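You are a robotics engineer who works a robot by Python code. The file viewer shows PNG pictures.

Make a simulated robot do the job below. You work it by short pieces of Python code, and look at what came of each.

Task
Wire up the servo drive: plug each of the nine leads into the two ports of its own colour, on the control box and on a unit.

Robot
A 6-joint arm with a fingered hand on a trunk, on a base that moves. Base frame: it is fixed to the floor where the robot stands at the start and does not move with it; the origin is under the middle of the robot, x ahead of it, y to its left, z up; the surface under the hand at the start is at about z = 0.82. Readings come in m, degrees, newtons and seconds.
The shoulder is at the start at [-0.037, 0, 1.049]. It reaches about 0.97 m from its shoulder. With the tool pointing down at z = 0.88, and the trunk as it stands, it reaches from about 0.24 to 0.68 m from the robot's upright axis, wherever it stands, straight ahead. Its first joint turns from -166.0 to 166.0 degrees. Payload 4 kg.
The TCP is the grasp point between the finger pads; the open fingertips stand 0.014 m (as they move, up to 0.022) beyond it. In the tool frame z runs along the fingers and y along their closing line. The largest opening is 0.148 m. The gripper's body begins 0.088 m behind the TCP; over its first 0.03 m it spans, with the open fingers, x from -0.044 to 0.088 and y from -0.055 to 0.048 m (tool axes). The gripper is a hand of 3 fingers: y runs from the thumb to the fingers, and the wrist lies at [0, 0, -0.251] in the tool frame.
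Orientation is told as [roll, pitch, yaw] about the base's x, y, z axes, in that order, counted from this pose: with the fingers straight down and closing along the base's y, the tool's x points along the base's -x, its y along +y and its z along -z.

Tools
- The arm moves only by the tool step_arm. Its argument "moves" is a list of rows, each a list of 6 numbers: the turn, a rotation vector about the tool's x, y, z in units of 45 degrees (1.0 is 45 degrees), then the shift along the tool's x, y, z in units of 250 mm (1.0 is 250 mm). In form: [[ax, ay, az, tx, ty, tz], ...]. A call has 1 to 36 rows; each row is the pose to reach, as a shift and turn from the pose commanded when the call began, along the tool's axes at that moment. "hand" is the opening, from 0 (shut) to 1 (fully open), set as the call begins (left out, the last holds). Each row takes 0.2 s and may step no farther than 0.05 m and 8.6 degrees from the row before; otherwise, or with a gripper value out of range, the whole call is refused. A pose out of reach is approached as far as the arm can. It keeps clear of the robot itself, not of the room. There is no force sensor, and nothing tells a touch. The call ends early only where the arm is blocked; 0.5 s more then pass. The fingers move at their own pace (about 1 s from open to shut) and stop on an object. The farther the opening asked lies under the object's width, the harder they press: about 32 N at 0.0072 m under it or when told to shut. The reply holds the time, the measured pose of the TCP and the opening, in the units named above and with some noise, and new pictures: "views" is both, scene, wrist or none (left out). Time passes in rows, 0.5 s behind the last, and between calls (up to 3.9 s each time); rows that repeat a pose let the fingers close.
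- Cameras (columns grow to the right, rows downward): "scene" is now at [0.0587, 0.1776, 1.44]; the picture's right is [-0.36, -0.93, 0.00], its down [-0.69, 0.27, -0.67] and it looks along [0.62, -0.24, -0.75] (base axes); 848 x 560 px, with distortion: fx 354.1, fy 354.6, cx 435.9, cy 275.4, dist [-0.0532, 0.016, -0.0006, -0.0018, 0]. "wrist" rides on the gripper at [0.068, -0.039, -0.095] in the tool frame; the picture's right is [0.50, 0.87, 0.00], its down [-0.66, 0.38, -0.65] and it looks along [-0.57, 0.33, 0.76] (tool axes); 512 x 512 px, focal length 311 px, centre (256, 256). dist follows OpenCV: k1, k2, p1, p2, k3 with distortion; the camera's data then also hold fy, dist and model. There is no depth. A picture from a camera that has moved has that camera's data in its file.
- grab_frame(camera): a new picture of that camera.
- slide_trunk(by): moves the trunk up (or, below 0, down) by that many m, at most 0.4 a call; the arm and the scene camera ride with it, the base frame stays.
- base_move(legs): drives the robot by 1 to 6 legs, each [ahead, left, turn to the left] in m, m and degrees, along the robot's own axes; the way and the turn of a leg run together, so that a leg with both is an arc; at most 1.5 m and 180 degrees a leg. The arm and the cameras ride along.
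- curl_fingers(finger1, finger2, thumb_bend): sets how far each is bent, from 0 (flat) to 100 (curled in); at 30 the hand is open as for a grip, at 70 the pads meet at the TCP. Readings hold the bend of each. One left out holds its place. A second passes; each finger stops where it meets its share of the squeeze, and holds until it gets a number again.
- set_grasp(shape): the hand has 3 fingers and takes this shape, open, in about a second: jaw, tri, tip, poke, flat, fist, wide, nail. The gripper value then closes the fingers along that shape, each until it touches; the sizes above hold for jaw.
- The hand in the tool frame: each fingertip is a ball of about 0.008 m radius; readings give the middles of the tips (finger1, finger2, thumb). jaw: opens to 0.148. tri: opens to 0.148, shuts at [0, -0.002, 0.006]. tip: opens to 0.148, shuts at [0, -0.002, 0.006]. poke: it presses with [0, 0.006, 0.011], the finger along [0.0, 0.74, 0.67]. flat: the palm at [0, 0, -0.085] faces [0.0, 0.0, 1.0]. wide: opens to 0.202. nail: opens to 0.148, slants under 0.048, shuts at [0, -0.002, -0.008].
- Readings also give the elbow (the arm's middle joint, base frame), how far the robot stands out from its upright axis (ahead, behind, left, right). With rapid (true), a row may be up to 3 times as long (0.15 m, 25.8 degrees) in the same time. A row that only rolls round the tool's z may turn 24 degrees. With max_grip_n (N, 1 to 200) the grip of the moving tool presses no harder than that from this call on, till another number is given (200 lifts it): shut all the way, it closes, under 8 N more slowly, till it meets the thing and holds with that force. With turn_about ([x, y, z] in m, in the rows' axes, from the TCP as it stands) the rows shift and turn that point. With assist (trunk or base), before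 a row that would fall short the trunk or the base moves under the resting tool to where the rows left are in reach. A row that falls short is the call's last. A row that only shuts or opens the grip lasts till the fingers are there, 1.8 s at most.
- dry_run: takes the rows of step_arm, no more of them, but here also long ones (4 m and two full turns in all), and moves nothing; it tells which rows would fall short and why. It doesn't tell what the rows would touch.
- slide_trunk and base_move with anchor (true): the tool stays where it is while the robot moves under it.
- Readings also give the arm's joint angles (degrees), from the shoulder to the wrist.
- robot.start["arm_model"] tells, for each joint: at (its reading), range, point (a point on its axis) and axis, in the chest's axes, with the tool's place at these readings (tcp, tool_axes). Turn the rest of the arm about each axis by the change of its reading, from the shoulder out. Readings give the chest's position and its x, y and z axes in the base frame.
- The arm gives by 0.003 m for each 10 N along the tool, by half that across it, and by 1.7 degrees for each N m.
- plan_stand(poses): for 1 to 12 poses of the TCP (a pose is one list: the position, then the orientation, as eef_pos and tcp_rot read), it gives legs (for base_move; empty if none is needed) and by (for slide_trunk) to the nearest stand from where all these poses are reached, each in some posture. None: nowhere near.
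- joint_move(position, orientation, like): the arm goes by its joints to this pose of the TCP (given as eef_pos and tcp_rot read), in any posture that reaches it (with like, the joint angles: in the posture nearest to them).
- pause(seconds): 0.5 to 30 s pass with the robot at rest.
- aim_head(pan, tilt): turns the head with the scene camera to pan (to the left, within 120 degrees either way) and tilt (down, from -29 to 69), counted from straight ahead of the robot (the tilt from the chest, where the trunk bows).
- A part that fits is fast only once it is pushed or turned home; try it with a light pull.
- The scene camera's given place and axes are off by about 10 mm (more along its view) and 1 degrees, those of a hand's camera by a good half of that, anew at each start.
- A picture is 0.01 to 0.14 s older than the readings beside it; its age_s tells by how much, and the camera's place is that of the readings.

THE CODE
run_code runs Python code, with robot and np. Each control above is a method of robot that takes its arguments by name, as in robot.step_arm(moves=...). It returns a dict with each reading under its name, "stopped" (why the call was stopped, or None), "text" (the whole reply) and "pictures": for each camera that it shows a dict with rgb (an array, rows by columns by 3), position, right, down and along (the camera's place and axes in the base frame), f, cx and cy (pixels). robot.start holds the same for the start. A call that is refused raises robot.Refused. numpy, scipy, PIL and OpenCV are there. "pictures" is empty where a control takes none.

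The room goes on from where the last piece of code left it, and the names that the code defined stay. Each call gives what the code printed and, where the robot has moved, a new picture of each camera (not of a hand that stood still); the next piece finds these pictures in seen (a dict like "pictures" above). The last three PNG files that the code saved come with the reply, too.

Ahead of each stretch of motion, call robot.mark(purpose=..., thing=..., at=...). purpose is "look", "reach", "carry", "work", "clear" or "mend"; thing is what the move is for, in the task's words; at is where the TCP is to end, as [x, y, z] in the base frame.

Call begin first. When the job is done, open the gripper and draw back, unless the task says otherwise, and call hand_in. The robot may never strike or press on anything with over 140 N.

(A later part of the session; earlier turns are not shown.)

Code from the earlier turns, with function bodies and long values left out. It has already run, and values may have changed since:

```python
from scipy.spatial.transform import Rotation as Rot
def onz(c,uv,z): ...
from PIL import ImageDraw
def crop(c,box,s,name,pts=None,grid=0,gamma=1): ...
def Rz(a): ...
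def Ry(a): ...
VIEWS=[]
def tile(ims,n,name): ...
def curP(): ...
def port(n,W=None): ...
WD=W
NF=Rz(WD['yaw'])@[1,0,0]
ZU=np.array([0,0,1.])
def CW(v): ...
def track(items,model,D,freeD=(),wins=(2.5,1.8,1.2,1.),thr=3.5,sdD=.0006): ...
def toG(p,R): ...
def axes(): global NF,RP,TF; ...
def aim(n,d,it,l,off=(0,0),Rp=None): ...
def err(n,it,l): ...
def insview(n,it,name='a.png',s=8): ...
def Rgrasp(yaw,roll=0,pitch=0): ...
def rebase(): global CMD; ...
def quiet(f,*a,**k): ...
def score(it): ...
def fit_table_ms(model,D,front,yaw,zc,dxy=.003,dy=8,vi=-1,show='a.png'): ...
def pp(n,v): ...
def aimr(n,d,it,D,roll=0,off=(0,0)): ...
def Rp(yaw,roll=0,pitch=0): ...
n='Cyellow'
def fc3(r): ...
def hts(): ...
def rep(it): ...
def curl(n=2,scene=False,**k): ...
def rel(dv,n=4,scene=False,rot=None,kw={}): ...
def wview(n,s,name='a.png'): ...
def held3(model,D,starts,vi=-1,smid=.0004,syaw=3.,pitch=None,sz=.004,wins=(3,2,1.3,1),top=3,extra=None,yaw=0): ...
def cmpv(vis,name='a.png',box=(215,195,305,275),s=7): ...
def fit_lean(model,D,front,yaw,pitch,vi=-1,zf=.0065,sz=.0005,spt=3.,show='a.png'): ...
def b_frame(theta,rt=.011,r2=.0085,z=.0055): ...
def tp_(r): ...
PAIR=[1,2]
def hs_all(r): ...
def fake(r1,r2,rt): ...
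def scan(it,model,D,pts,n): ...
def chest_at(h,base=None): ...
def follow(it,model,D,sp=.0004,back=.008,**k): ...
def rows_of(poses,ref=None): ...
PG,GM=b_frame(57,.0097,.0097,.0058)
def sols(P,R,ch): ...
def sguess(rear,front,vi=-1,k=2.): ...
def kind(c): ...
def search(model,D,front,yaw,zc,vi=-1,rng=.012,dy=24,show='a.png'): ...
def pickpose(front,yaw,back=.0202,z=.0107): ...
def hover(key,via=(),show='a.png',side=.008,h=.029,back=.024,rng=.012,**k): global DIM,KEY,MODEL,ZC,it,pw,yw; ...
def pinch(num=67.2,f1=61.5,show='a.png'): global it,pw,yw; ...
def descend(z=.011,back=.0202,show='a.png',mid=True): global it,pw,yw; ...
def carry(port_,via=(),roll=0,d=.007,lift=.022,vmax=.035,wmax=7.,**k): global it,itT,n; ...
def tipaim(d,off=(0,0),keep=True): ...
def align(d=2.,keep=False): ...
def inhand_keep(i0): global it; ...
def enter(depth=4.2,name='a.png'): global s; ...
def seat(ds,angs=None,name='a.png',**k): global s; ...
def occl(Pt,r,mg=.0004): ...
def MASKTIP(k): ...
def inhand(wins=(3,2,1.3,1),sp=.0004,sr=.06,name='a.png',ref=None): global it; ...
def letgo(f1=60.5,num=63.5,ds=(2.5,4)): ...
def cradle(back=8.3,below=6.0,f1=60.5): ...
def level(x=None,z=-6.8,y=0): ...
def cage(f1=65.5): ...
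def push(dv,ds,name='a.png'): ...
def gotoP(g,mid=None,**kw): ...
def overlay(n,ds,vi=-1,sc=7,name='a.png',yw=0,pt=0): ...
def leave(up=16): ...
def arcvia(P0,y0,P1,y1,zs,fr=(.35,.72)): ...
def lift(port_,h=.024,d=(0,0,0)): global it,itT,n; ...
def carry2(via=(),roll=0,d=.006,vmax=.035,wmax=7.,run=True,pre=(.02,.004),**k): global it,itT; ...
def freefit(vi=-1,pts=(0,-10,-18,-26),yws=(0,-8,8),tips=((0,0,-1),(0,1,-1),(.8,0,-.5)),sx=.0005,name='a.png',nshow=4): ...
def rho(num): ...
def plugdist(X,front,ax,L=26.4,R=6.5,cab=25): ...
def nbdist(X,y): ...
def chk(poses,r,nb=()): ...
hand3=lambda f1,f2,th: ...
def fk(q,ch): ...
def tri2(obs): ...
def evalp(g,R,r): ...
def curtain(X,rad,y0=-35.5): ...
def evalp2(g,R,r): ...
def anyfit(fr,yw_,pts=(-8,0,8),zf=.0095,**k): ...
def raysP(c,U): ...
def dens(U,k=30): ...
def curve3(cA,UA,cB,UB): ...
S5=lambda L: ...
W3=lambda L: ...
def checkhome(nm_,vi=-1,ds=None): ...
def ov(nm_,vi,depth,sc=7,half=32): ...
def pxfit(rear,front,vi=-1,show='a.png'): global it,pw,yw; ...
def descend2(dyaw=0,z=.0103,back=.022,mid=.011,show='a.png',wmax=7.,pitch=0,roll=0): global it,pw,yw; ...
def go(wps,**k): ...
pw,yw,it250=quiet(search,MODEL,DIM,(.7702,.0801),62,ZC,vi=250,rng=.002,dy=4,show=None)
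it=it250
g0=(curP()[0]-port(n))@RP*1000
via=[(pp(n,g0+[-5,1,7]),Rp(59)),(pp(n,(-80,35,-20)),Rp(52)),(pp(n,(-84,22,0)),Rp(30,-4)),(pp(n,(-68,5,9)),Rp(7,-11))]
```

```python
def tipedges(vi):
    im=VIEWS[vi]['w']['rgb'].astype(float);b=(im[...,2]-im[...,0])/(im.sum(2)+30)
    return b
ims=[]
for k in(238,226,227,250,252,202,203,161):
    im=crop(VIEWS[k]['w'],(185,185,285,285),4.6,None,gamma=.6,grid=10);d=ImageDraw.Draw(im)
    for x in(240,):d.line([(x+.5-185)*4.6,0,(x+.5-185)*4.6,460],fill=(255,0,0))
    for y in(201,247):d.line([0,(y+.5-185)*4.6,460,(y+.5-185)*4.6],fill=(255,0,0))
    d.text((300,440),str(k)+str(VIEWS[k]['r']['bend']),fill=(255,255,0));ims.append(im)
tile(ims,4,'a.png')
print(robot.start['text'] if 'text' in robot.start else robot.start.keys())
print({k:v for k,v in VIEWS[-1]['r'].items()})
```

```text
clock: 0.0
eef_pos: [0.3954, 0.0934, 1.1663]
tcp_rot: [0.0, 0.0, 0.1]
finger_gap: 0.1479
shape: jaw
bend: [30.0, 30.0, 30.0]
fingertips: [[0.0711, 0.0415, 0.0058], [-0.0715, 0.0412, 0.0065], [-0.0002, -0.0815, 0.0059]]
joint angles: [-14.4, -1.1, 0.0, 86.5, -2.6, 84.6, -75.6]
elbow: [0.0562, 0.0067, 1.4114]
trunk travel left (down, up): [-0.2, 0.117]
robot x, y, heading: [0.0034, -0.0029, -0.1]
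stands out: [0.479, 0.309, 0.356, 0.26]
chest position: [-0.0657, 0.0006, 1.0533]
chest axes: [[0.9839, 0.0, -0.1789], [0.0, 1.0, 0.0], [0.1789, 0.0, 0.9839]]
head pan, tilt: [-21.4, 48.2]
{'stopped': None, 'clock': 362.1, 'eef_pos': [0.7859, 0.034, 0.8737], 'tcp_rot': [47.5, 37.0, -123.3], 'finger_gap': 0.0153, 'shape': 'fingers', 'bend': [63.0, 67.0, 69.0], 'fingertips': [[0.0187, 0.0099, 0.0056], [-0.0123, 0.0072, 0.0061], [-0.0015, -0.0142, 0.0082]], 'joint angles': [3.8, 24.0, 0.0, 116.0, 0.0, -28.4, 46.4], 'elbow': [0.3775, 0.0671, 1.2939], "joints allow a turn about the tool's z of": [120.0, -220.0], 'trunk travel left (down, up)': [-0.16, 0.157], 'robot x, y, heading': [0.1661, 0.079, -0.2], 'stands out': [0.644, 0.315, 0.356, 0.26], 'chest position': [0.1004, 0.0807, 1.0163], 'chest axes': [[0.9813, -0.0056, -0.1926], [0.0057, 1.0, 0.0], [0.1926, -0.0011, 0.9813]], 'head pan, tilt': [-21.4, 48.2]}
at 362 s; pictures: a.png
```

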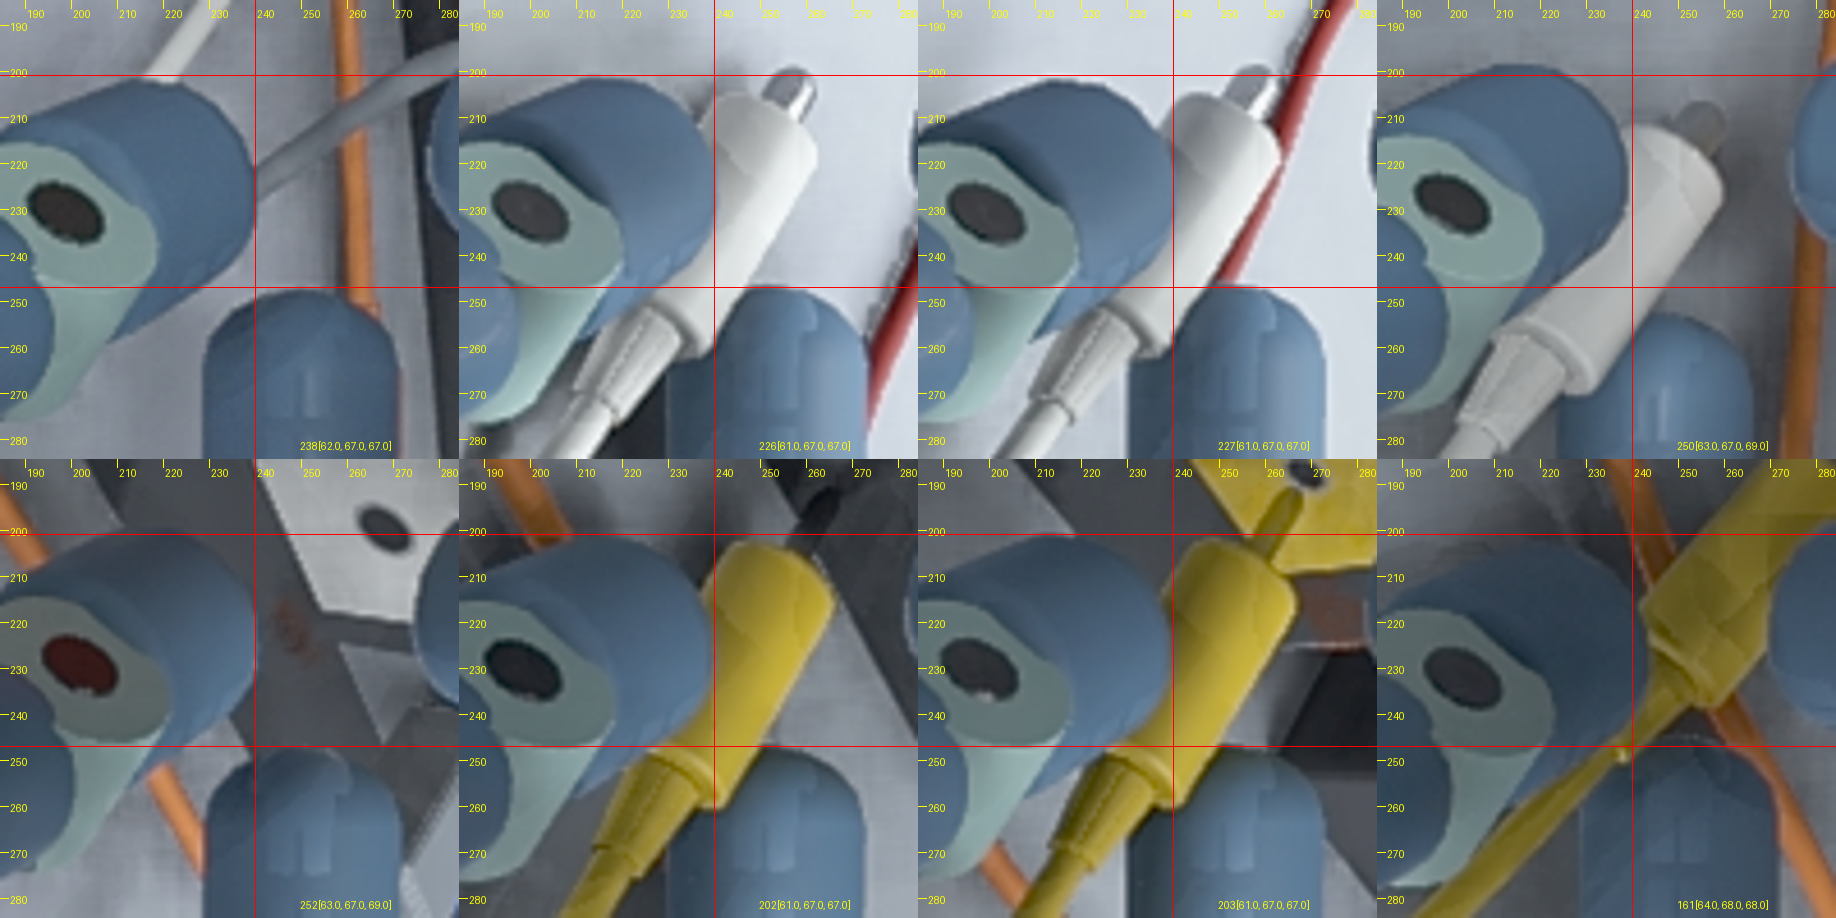

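```python
crop(VIEWS[-1]['w'],(40,195,180,400),5,'b.png',gamma=.6,grid=10)
pxfit((103,275),(78,241))
c=CW(VIEWS[-1]);print('white',((onz(c,np.array([(138,350),(153,410),(153,470)]),WD['zt']+.003)-port(n))@RP*1000).round(0))
o,d=raysP(c,[(228,293),(190,330),(155,385),(115,455)]);print([(o+dd*(-42.9-o[2])/dd[2]).round(0).tolist() for dd in d])
```

```text
on table [0.7516 0.0648 0.8275] 76.5 scores [8, 14, 5, 14, 8, 7, 15] sd [0.11 0.17] 1.7
[-68.6  35.7 -38.6] 73.8
white [[ -88.  -30.  -42.]
 [-109.  -67.  -42.]
 [-136.  -99.  -42.]]
[[-26.0, -67.0, -43.0], [-62.0, -56.0, -43.0], [-98.0, -58.0, -43.0], [-135.0, -63.0, -43.0]]
at 362 s; pictures: b.png, a.png
```

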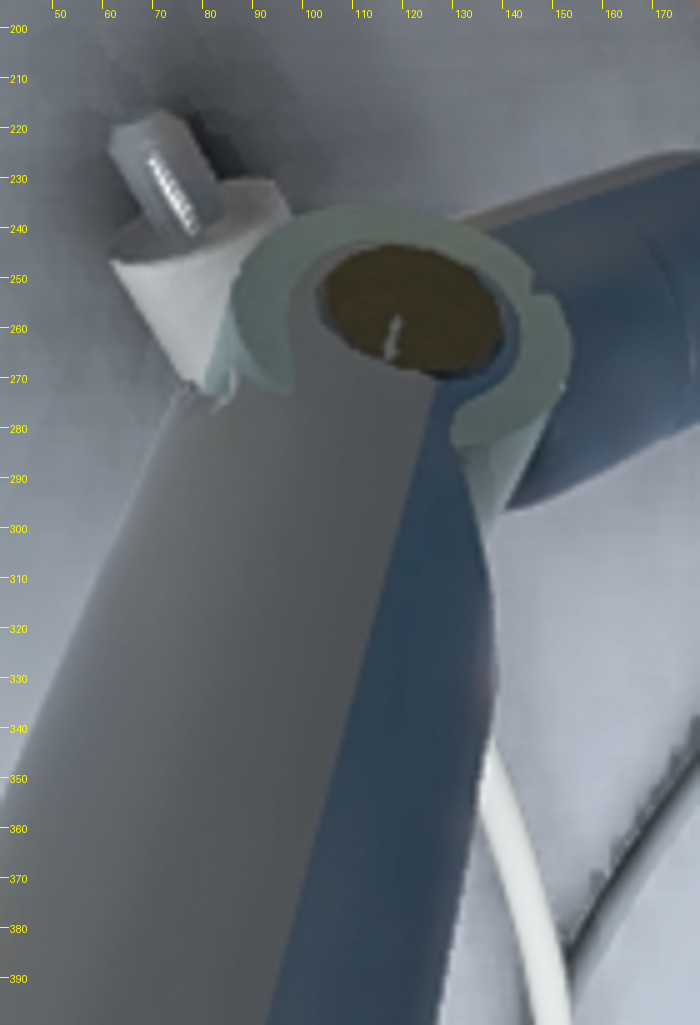

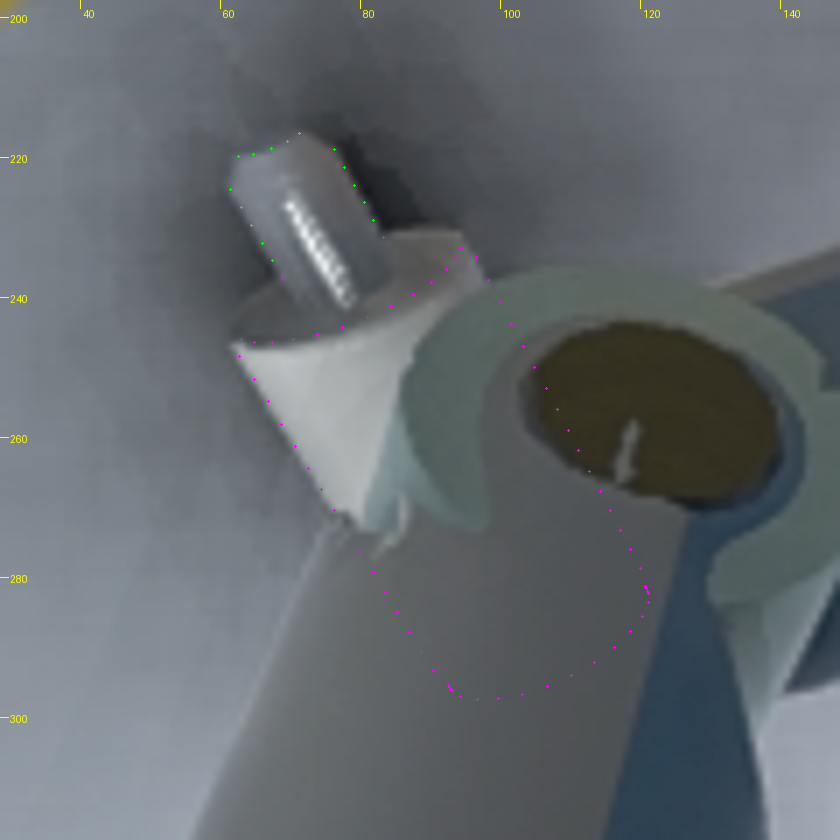

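```python
robot.mark(purpose='mend',thing='white lead plug',at=[float(x) for x in pickpose(pw,yw)[0]])
curl(finger1=62.5,finger2=65,thumb_bend=65,n=1);rebase()
g=pickpose(pw,yw,.021,.027);R=Rgrasp(58);P=g[0]+Rz(58)[:,1]*.007
v=go([(pp(n,(-52,6,8)),Rp(12,-8)),(pp(n,(-74,16,2)),Rp(38,-2)),(P,R)],vmax=.025,wmax=7,n=8,scene=False,usecmd=False)
pw,yw,it=search(MODEL,DIM,pw[:2],yw,ZC,rng=.007,dy=12);print(((pw-port(n))@RP*1000).round(1));rep(it)
```

```text
locate 253 {'Cred': 44, 'Cgreen': 44, 'Cgrey': 8, 'Cyellow': 16, 'Cblue': 28, 'Cwhite': 19} [-0.2   1.64 -0.66] [ 0.04 -0.    0.02] 0.06
bend [62.0, 65.0, 65.0] tips [[15.0, 0.2, 23.0], [-1.8, -15.1, -2.2], [-2.1, 15.6, -3.4]] lag [ 0.3 -0.1 -2.8]
clearance mm: {'unit': (11.6, 'f1tip', 0), 'Cgrey': (3.5, 'f2dip', 0)}
11 rows; q min [   4.   22.   95. -103.  -63.   50.] max [ 23.  36. 118.  -5. -28. 104.] err 0.0
locate 254 {'Cred': 1, 'Cgreen': 15, 'Cgrey': 7, 'Cyellow': 21, 'Cblue': 20, 'Cwhite': 5} [0.36 1.72 0.09] [0.1  0.02 0.1 ] 0.1
miss mm [-0.5 -0.9 -1.5] deg [-0.1  0.1  0.3] lag [-0.5 -0.9 -1.5] bend [62.0, 65.0, 65.0] tips [[15.0, 0.2, 23.0], [-1.9, -15.0, -3.6], [-2.1, 15.6, -3.4]]
found [0.7513 0.0645 0.8275] 76.9 off guess [-0.3 -0.3] 0.4 scores [49, 49, 49, 49, 50] med 0.15
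[-68.9  35.4 -38.6]
254 G [ 20.6  -0.2 -18.9] [-0.  -0.2 18.6] n 61 sc 50 med 0.15 f1,f2,th in plug [[-5.0, 2.1, 42.0], [-26.0, -6.9, 15.4], [-16.4, 22.2, 15.6]]
at 366 s; pictures: scene, wrist, a.png
```

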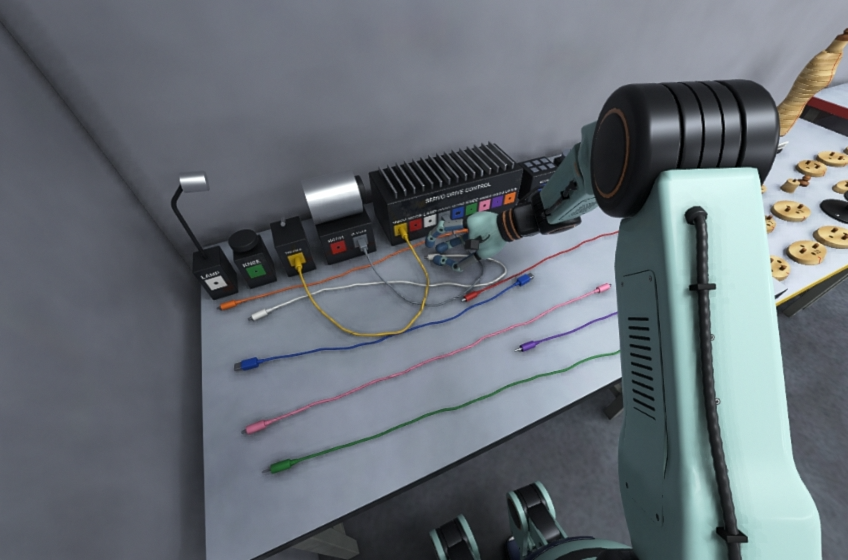

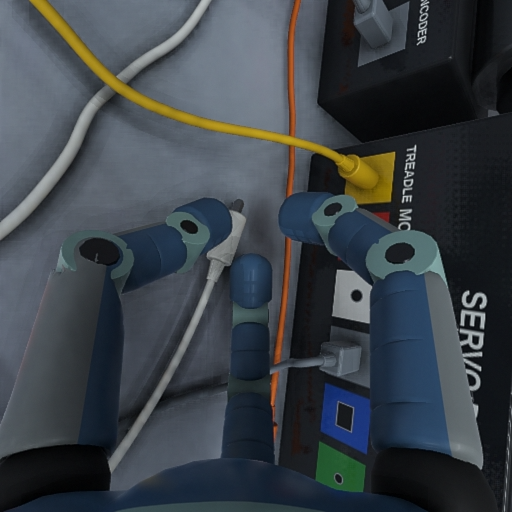

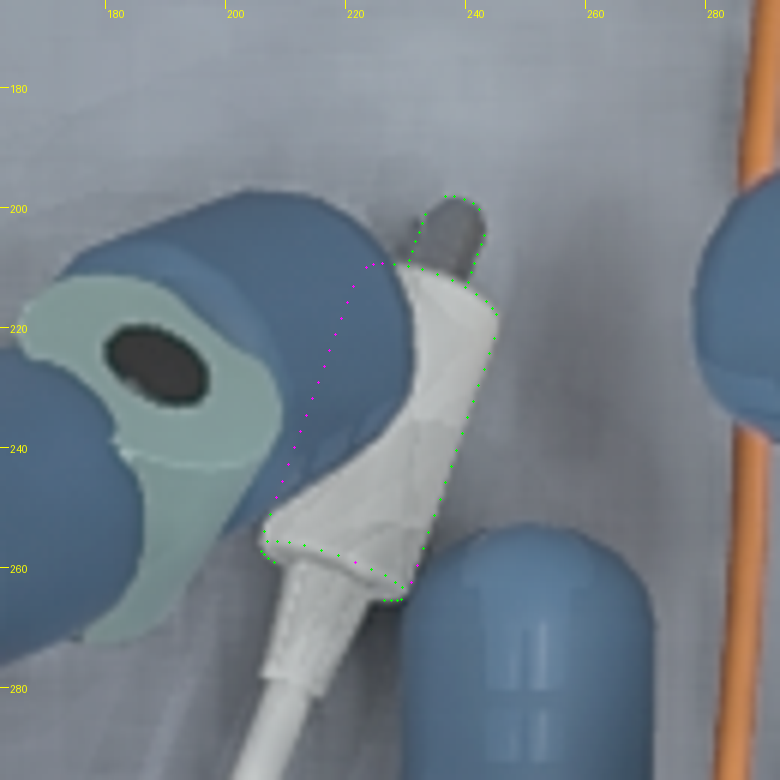

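```python
descend2(dyaw=-17,z=.0116,back=.0178,mid=.009)
```

```text
clearance mm: {'table': (-0.0, 'f2tip', 4)}
5 rows; q min [  23.   37.   92. -104.  -64.  104.] max [  23.   40.   94. -103.  -63.  105.] err 0.0
locate 255 {'Cred': 5, 'Cgreen': 6, 'Cgrey': 4, 'Cyellow': 29, 'Ugrey': 26, 'Cblue': 13} [-0.31  0.1  -0.25] [ 0.09 -0.    0.06] 0.09
miss mm [0.9 0.5 0.1] deg [ 0.4 -0.2 -0.4] lag [0.9 0.5 0.1] bend [62.0, 65.0, 65.0] tips [[15.0, 0.2, 23.0], [-1.9, -15.0, -3.6], [-2.1, 15.6, -3.4]]
on table [0.7513 0.0647 0.8275] 76.0 scores [55, 55, 55, 55, 55, 55, 55] sd [0.09 0.14] 0.4
255 G [16.2  5.8 -5.4] [ 0.1  0.4 16.5] n 66 sc 55 med 0.13 f1,f2,th in plug [[-3.0, -5.0, 28.4], [-23.3, -14.8, 1.6], [-14.8, 14.6, 1.9]]
heights [34.9  8.1  8.3]
at 367 s; pictures: scene, wrist, a.png
```

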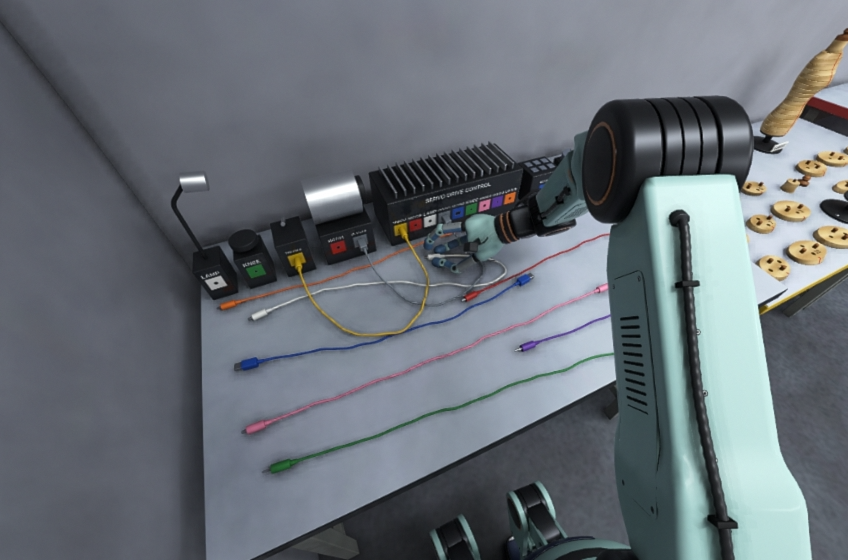

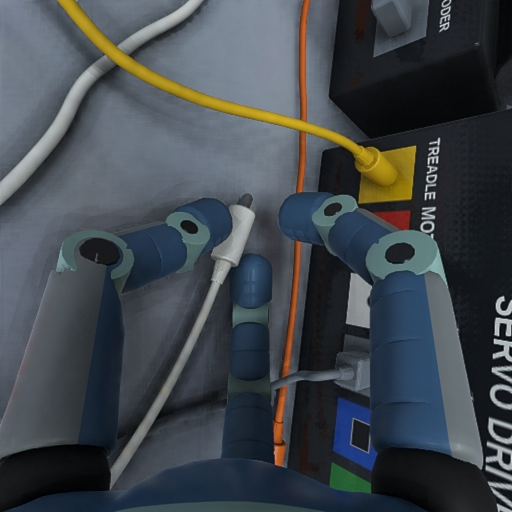

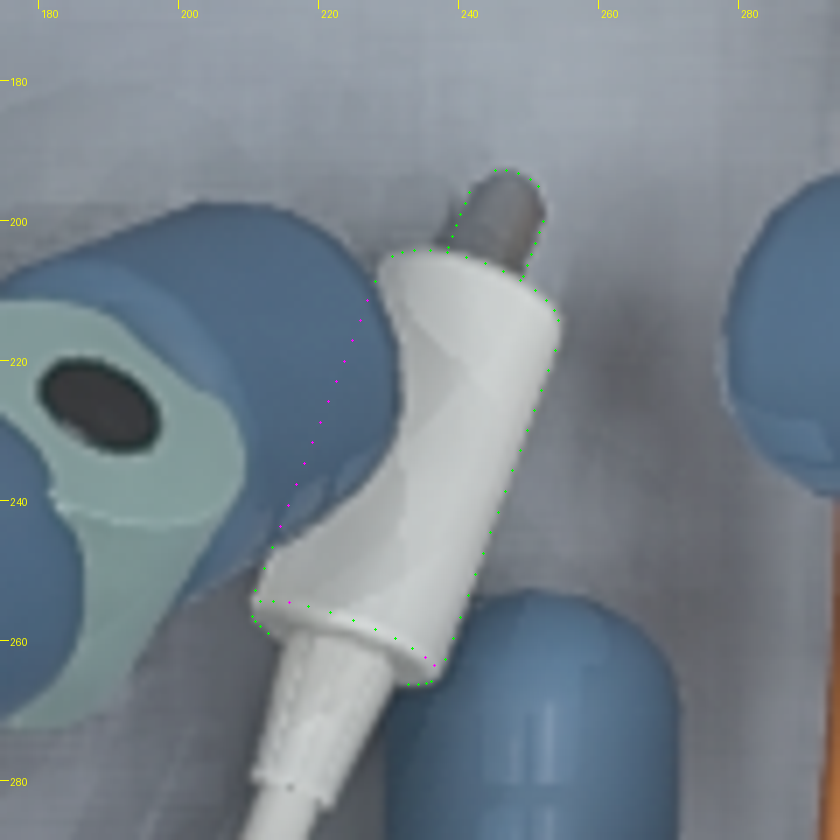

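```python
curl(finger1=62.5,finger2=66.3,thumb_bend=66.3,n=6)
pw,yw,it=search(MODEL,DIM,pw[:2],yw-6,ZC,rng=.005,dy=12,show=None);rep(it)
P,R=curP();rebase();dz=-(-toG(it['p'],it['R'])[0][2]*1000-3.9);d=RP.T@(-(R@GM.T)[:,0]*2.5);print(dz)
rel([(d[0]*.5,d[1]*.5,dz*.5),(d[0],d[1],dz)],n=6)
pw,yw,it=search(MODEL,DIM,pw[:2],yw,ZC,rng=.004,dy=8,show='b.png');rep(it);print(hts());cmpv([255,256,257],box=(190,185,290,285),s=6)
```

```text
locate 256 {'Cred': 5, 'Cgreen': 6, 'Cgrey': 3, 'Cyellow': 29, 'Ugrey': 26, 'Cblue': 13} [-0.36  0.13 -0.35] [ 0.09 -0.    0.06] 0.08
bend [62.0, 68.0, 64.0] tips [[15.0, 0.2, 23.0], [-1.3, -10.5, -0.5], [-2.7, 15.5, -3.1]] lag [ 0.7  0.7 -0.2]
found [0.7504 0.0649 0.8275] 74.0 off guess [-0.9  0.2] 4.0 scores [44, 44, 45, 45, 44] med 0.21
256 G [15.9  6.5 -5. ] [ 0.   0.3 14.5] n 56 sc 45 med 0.21 f1,f2,th in plug [[-2.5, -5.8, 28.0], [-20.9, -12.1, 4.4], [-15.7, 13.4, 1.8]]
-1.0786145718506313
locate 257 {'Cred': 9, 'Cgreen': 6, 'Cgrey': 3, 'Cyellow': 32, 'Cblue': 11} [-0.5   1.63  0.11] [0.08 0.01 0.09] 0.1
moved [-2.06 -1.81 -0.58] asked [-1.37 -2.09 -1.08] lag [-0.7  0.3  0.5] tips [[15.0, 0.2, 23.0], [-2.5, -10.5, -1.8], [-3.2, 15.0, -2.4]]
found [0.7491 0.0629 0.8274] 71.1 off guess [-1.3 -2. ] -2.9 scores [46, 46, 46, 46, 46] med 0.11
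257 G [16.2  5.8 -4.5] [-0.   0.6 11.5] n 54 sc 46 med 0.11 f1,f2,th in plug [[-2.5, -5.3, 27.5], [-21.6, -12.2, 2.5], [-17.1, 12.9, 1.9]]
[34.   9.   8.5]
at 369 s; pictures: scene, wrist, b.png, a.png
```

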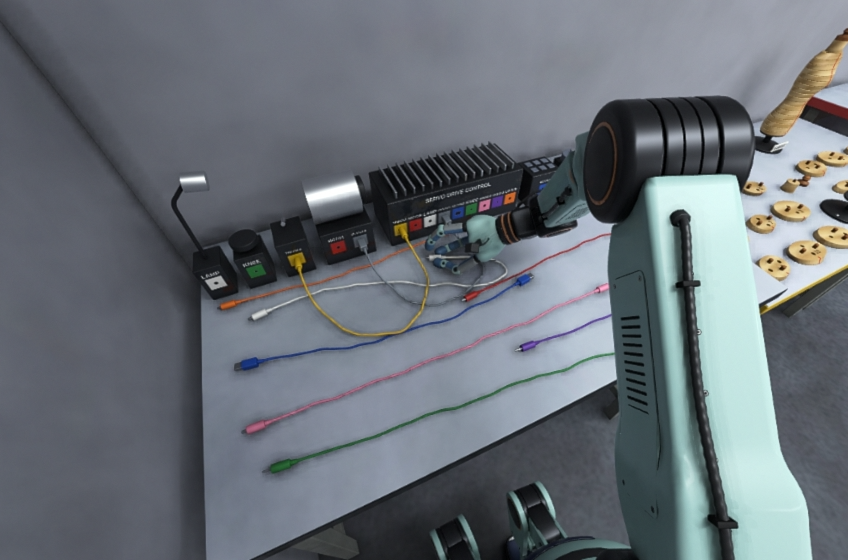

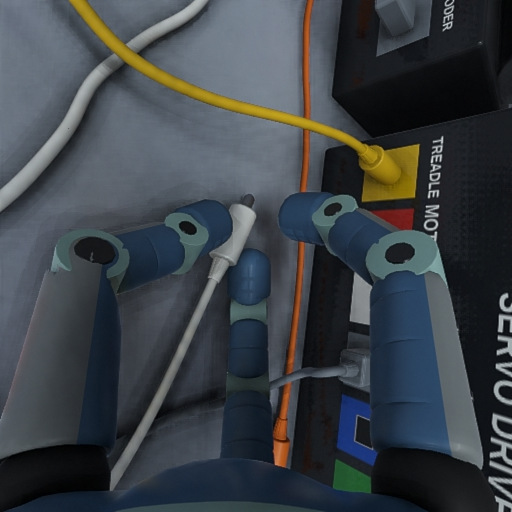

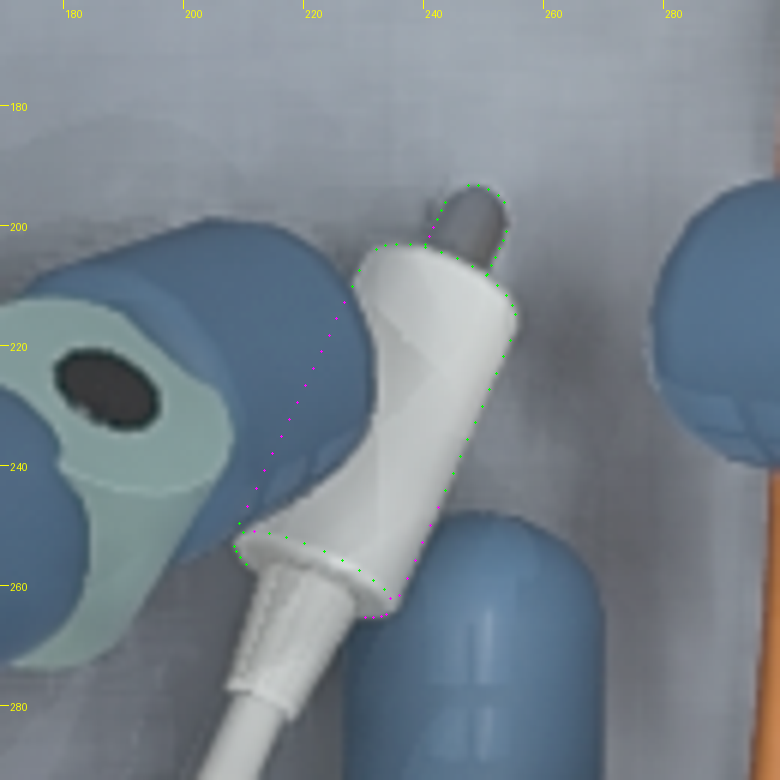

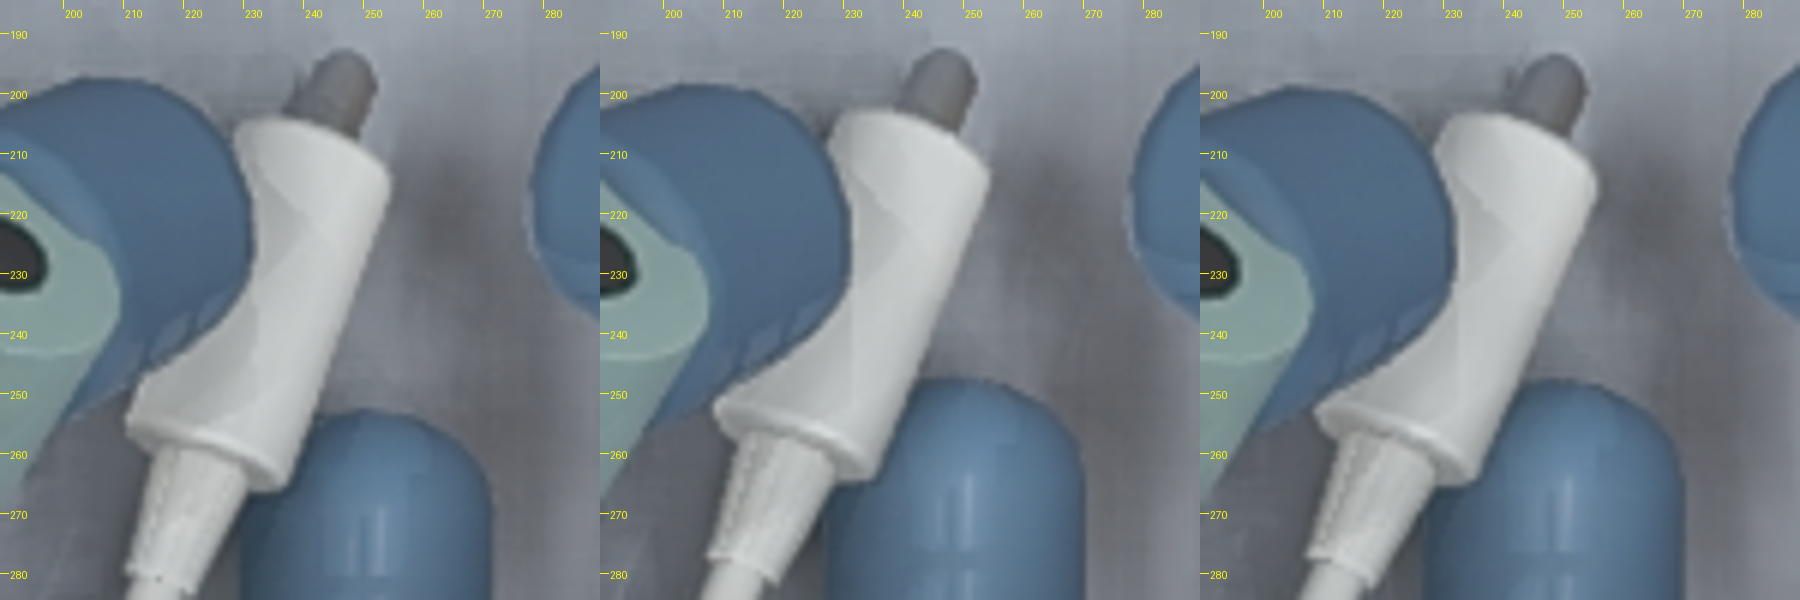

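```python
curl(finger1=62.5,finger2=67.3,thumb_bend=67.3,n=6)
pw,yw,it=search(MODEL,DIM,pw[:2],yw-5,ZC,rng=.004,dy=12,show='b.png');rep(it);print(hts());cmpv([238,257,258],box=(190,185,290,285),s=6)
```

```text
locate 258 {'Cred': 9, 'Cgreen': 6, 'Cgrey': 3, 'Cyellow': 32, 'Cblue': 11} [-0.53  1.64  0.11] [0.08 0.01 0.09] 0.08
bend [62.0, 68.0, 66.0] tips [[15.0, 0.2, 23.0], [-0.6, -10.0, -0.9], [-1.1, 14.8, -2.2]] lag [-1.   0.1  0.7]
found [0.7516 0.0637 0.8274] 68.7 off guess [2.5 0.8] 2.6 scores [43, 43, 43, 43, 43] med 0.13
258 G [18.4  3.9 -4.7] [-0.1  0.6  9.1] n 53 sc 43 med 0.13 f1,f2,th in plug [[-4.3, -3.1, 27.7], [-21.0, -10.7, 3.6], [-17.6, 13.9, 2.4]]
[34.2 10.2  8.9]
at 370 s; pictures: scene, wrist, b.png, a.png
```

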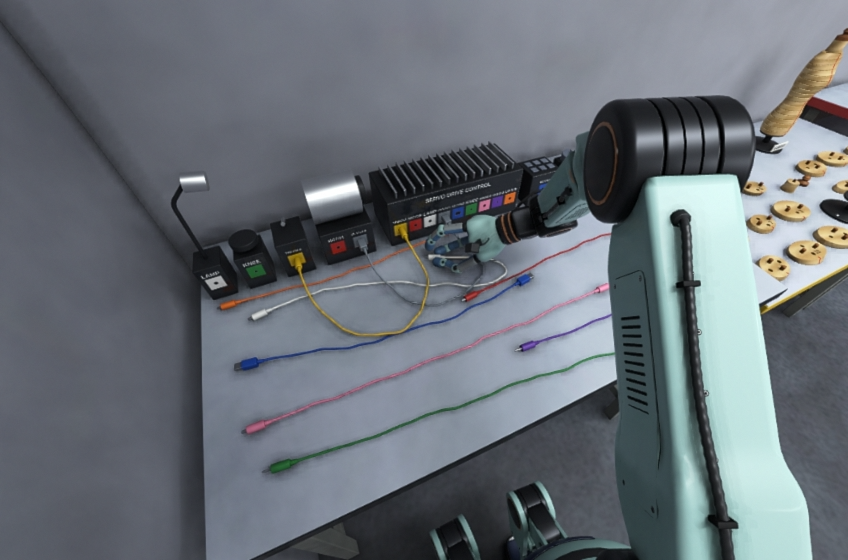

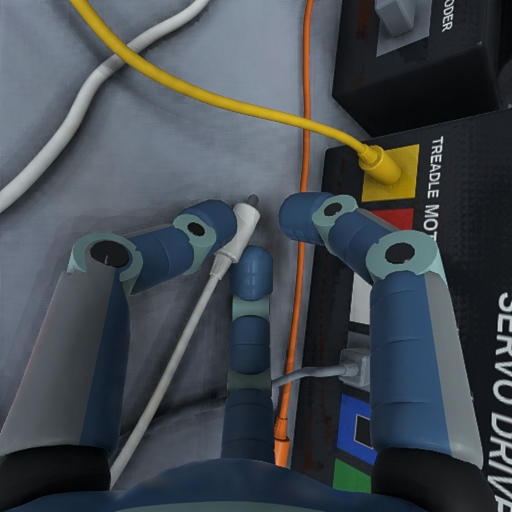

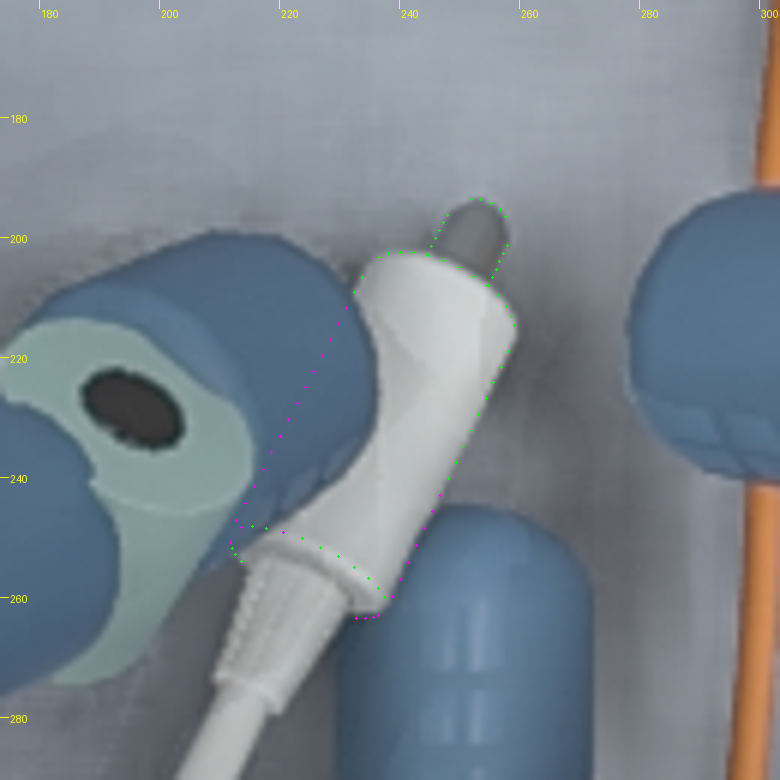

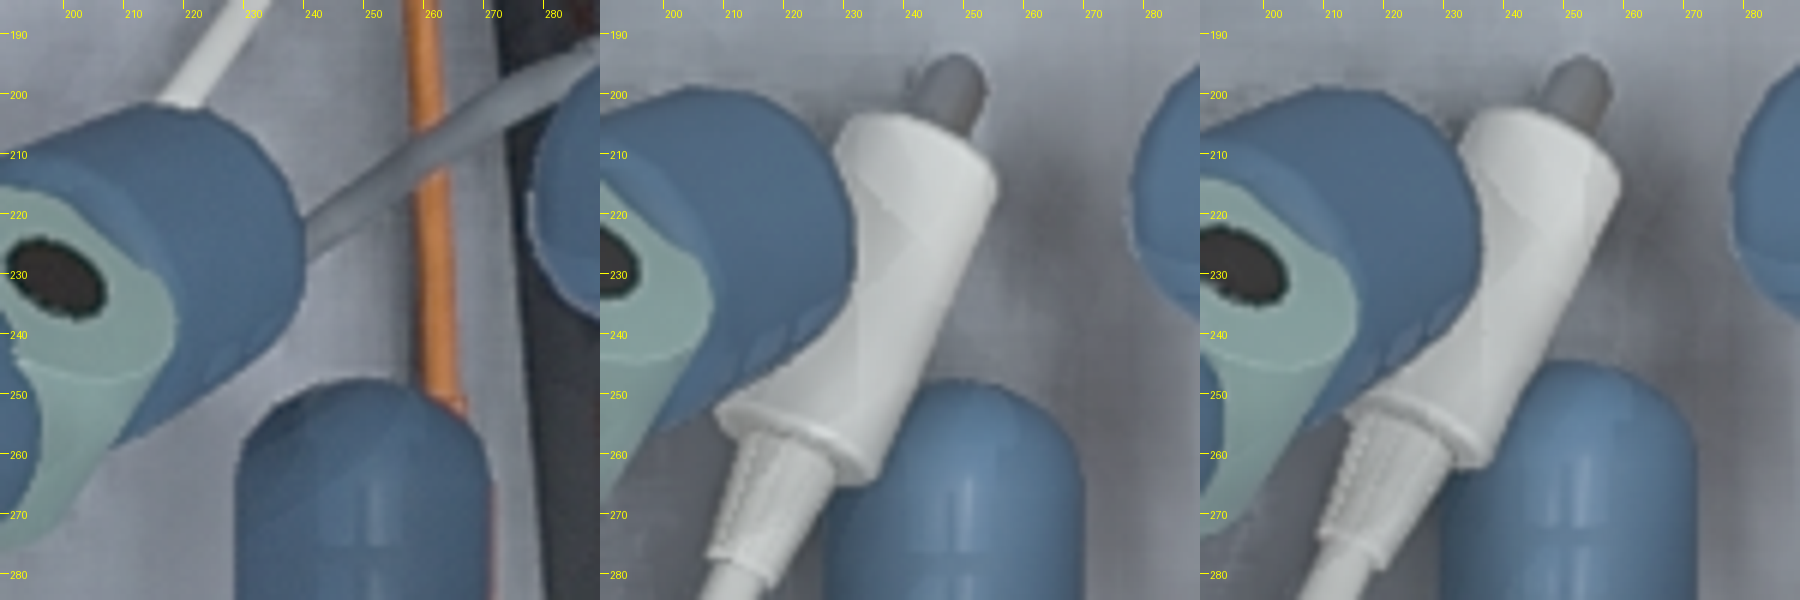

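```python
itT=it;rebase();g0=(curP()[0]-port(n))@RP*1000;print(g0.round(1))
robot.mark(purpose='carry',thing='white lead plug',at=[float(x) for x in pp(n,(-24,0,5))])
v=go([(pp(n,g0+[-2,0,3]),Rp(54)),(pp(n,g0+[-8,-1,6]),Rp(35)),(pp(n,g0+[-10,-4,9]),Rp(15))],vmax=.01,wmax=6,n=8,scene=False,usecmd=False)
inhand(sp=.001,sr=.12,name='b.png');cmpv([238,258,259],box=(190,185,290,285),s=6)
```

```text
[-75.4  17.  -34. ]
clearance mm: {'table': (2.5, 'thdist', 0)}
10 rows; q min [  14.   25.   94. -102.  -63.   81.] max [ 23.  39. 122. -45. -41. 103.] err 0.0
locate 259 {'Cyellow': 29, 'Cred': 44, 'Cwhite': 30} [ 1.11  0.5  -0.22] [0.03 0.01 0.01] 0.08
miss mm [0.5 0.7 0.6] deg [-0.  -0.   0.3] lag [0.5 0.7 0.6] bend [62.0, 68.0, 67.0] tips [[15.0, 0.2, 23.0], [-1.2, -10.8, -1.4], [-1.7, 12.9, -2.0]]
[44, 44, 44, 44, 44]
259 G [18.5  3.5 -5.3] [-0.1  0.7  7.7] n 50 sc 44 med 0.13 f1,f2,th in plug [[-4.2, -2.8, 28.3], [-21.5, -11.5, 3.7], [-18.8, 12.0, 3.1]]
tip vs Cwhite (in, left, up) mm [-60.01  25.33 -29.87] angles [-0.1  0.7 22.9]
at 373 s; pictures: scene, wrist, b.png, a.png
```

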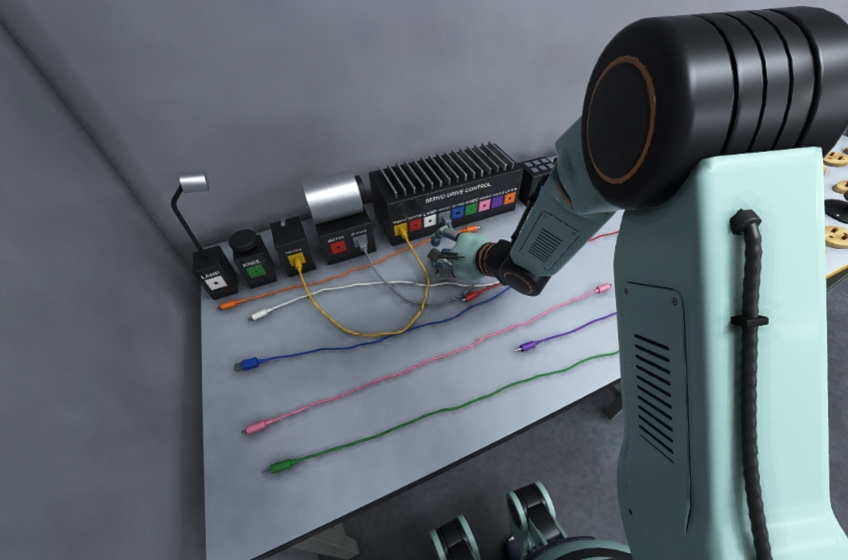

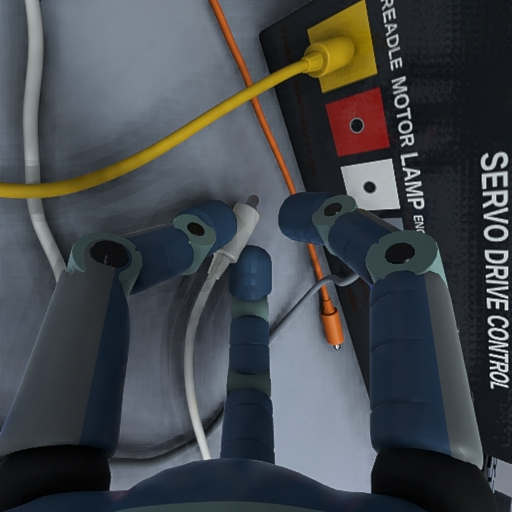

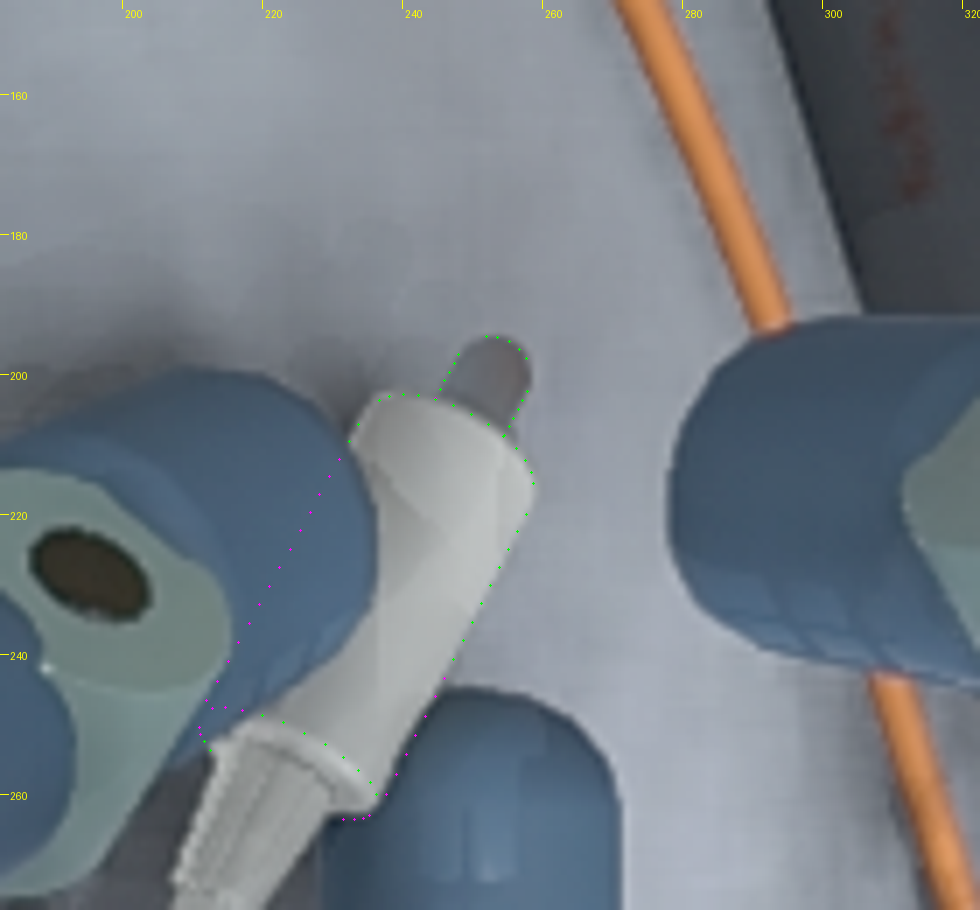

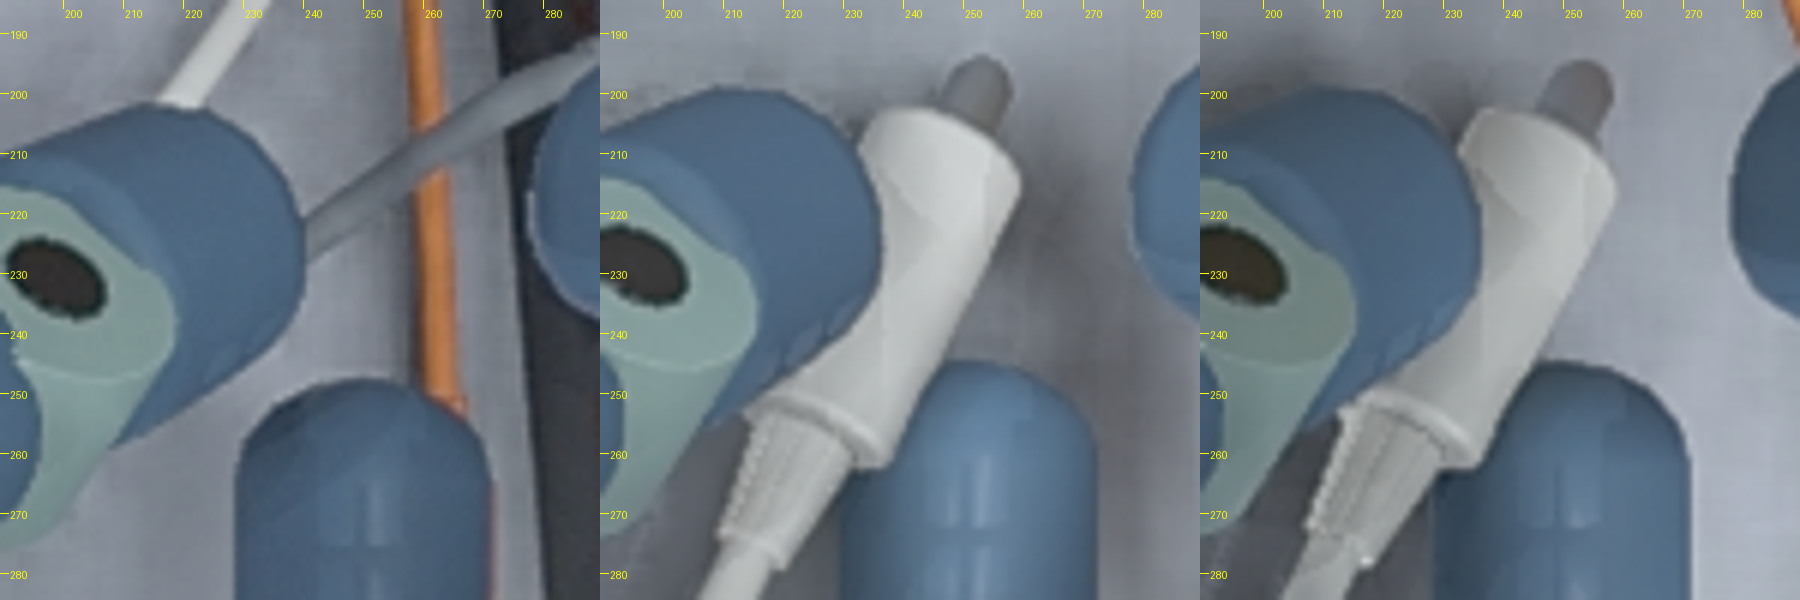

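```python
def inhand(wins=(2,1.3,1),sp=.0003,sr=.03,name='a.png',ref=None,pts=((0,0),(5,0),(-5,0),(0,5),(0,-5))):
    """the plug in the pinch; prior: the pinched point stays where the table fit put it"""
    global it
    ref=ref or itT;T0=np.array(VIEWS[ref['vi']]['r']['fingertips'])[PAIR].mean(0);pv=(T0-ref['p'])@ref['R'];B=[];vi=len(VIEWS)-1;R0=ref['R']
    for pt,yw_ in pts:
        R=R0@Rz(yw_)@Ry(pt);p=T0-R@pv
        def pr(q,S): return np.r_[(q+S@pv-T0)/sp,Rot.from_matrix(R0.T@S).as_rotvec()/[.02 if DIM.get('round') else .08,sr*2,sr]]
        i=dict(vi=vi,p=p,R=R,prior=pr);track([i],MODEL,DIM,wins=wins);i['sc']=score(i)-.5*np.sum(pr(i['p'],i['R'])**2);B.append(i)
    it=max(B,key=lambda i:i['sc']);print([round(b['sc']) for b in B]);rep(it);e=err(n,it,DIM['l']);insview(n,it,name,s=7);return e
def carry2(via=(),roll=0,d=.007,vmax=.035,wmax=7.,run=True,pre=(.02,.004),**k):
    rebase()
    tgt=aimr(n,d,it,DIM,roll=roll) if DIM.get('round') else aim(n,d,it,DIM['l'])
    v=go(list(via)+[(tgt[0]-NF*pre[0]+ZU*pre[1],tgt[1]),tgt],vmax=vmax,wmax=wmax,n=10,scene=False,run=run,**k)
    if run: inhand()
rep(itT);inhand(name=None)
ROLL=-10
carry2([(pp(n,(-78,7,-5)),Rp(4,-4))],roll=ROLL,d=.0065,vmax=.018,wmax=6,pre=(.014,.001))
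```

```text
258 G [18.4  3.9 -4.7] [-0.1  0.6  9.1] n 53 sc 43 med 0.13 f1,f2,th in plug [[-4.3, -3.1, 27.7], [-21.0, -10.7, 3.6], [-17.6, 13.9, 2.4]]
[42, 42, 42, 43, 42]
259 G [18.3  3.6 -5.1] [0.1 0.9 7.7] n 52 sc 44 med 0.15 f1,f2,th in plug [[-4.2, -2.8, 28.1], [-21.3, -11.6, 3.4], [-18.6, 11.9, 2.8]]
tip vs Cwhite (in, left, up) mm [-60.21  25.41 -29.72] angles [ 0.1  1.  23. ]
clearance mm: {'unit': (11.4, 'f1tip', 7), 'Cgrey': (8.4, 'f2dip', 7)}
8 rows; q min [  1.  21. 117. -44. -40.  40.] max [ 14.  25. 124.  16. -33.  80.] err 0.0
locate 260 {'Cred': 44, 'Cgreen': 44, 'Cgrey': 3, 'Cyellow': 15, 'Cblue': 22, 'Cwhite': 27} [ 0.2   0.58 -0.46] [ 0.07  0.07 -0.02] 0.07
miss mm [-0.2 -1.9  1.2] deg [-0.3 -0.1 -0.1] lag [-0.2 -1.9  1.2] bend [62.0, 68.0, 67.0] tips [[15.0, 0.2, 23.0], [-1.2, -10.8, -1.4], [-1.7, 12.9, -2.0]]
[40, 22, 40, 29, 40]
260 G [18.4  3.6 -4.4] [ 0.2 -1.1  7.5] n 49 sc 42 med 0.14 f1,f2,th in plug [[-3.3, -2.8, 27.5], [-21.3, -11.7, 3.5], [-18.7, 11.9, 2.7]]
tip vs Cwhite (in, left, up) mm [-6.6  -1.82  2.2 ] angles [-10.2  -2.1   0. ]
at 375 s; pictures: scene, wrist, a.png
```

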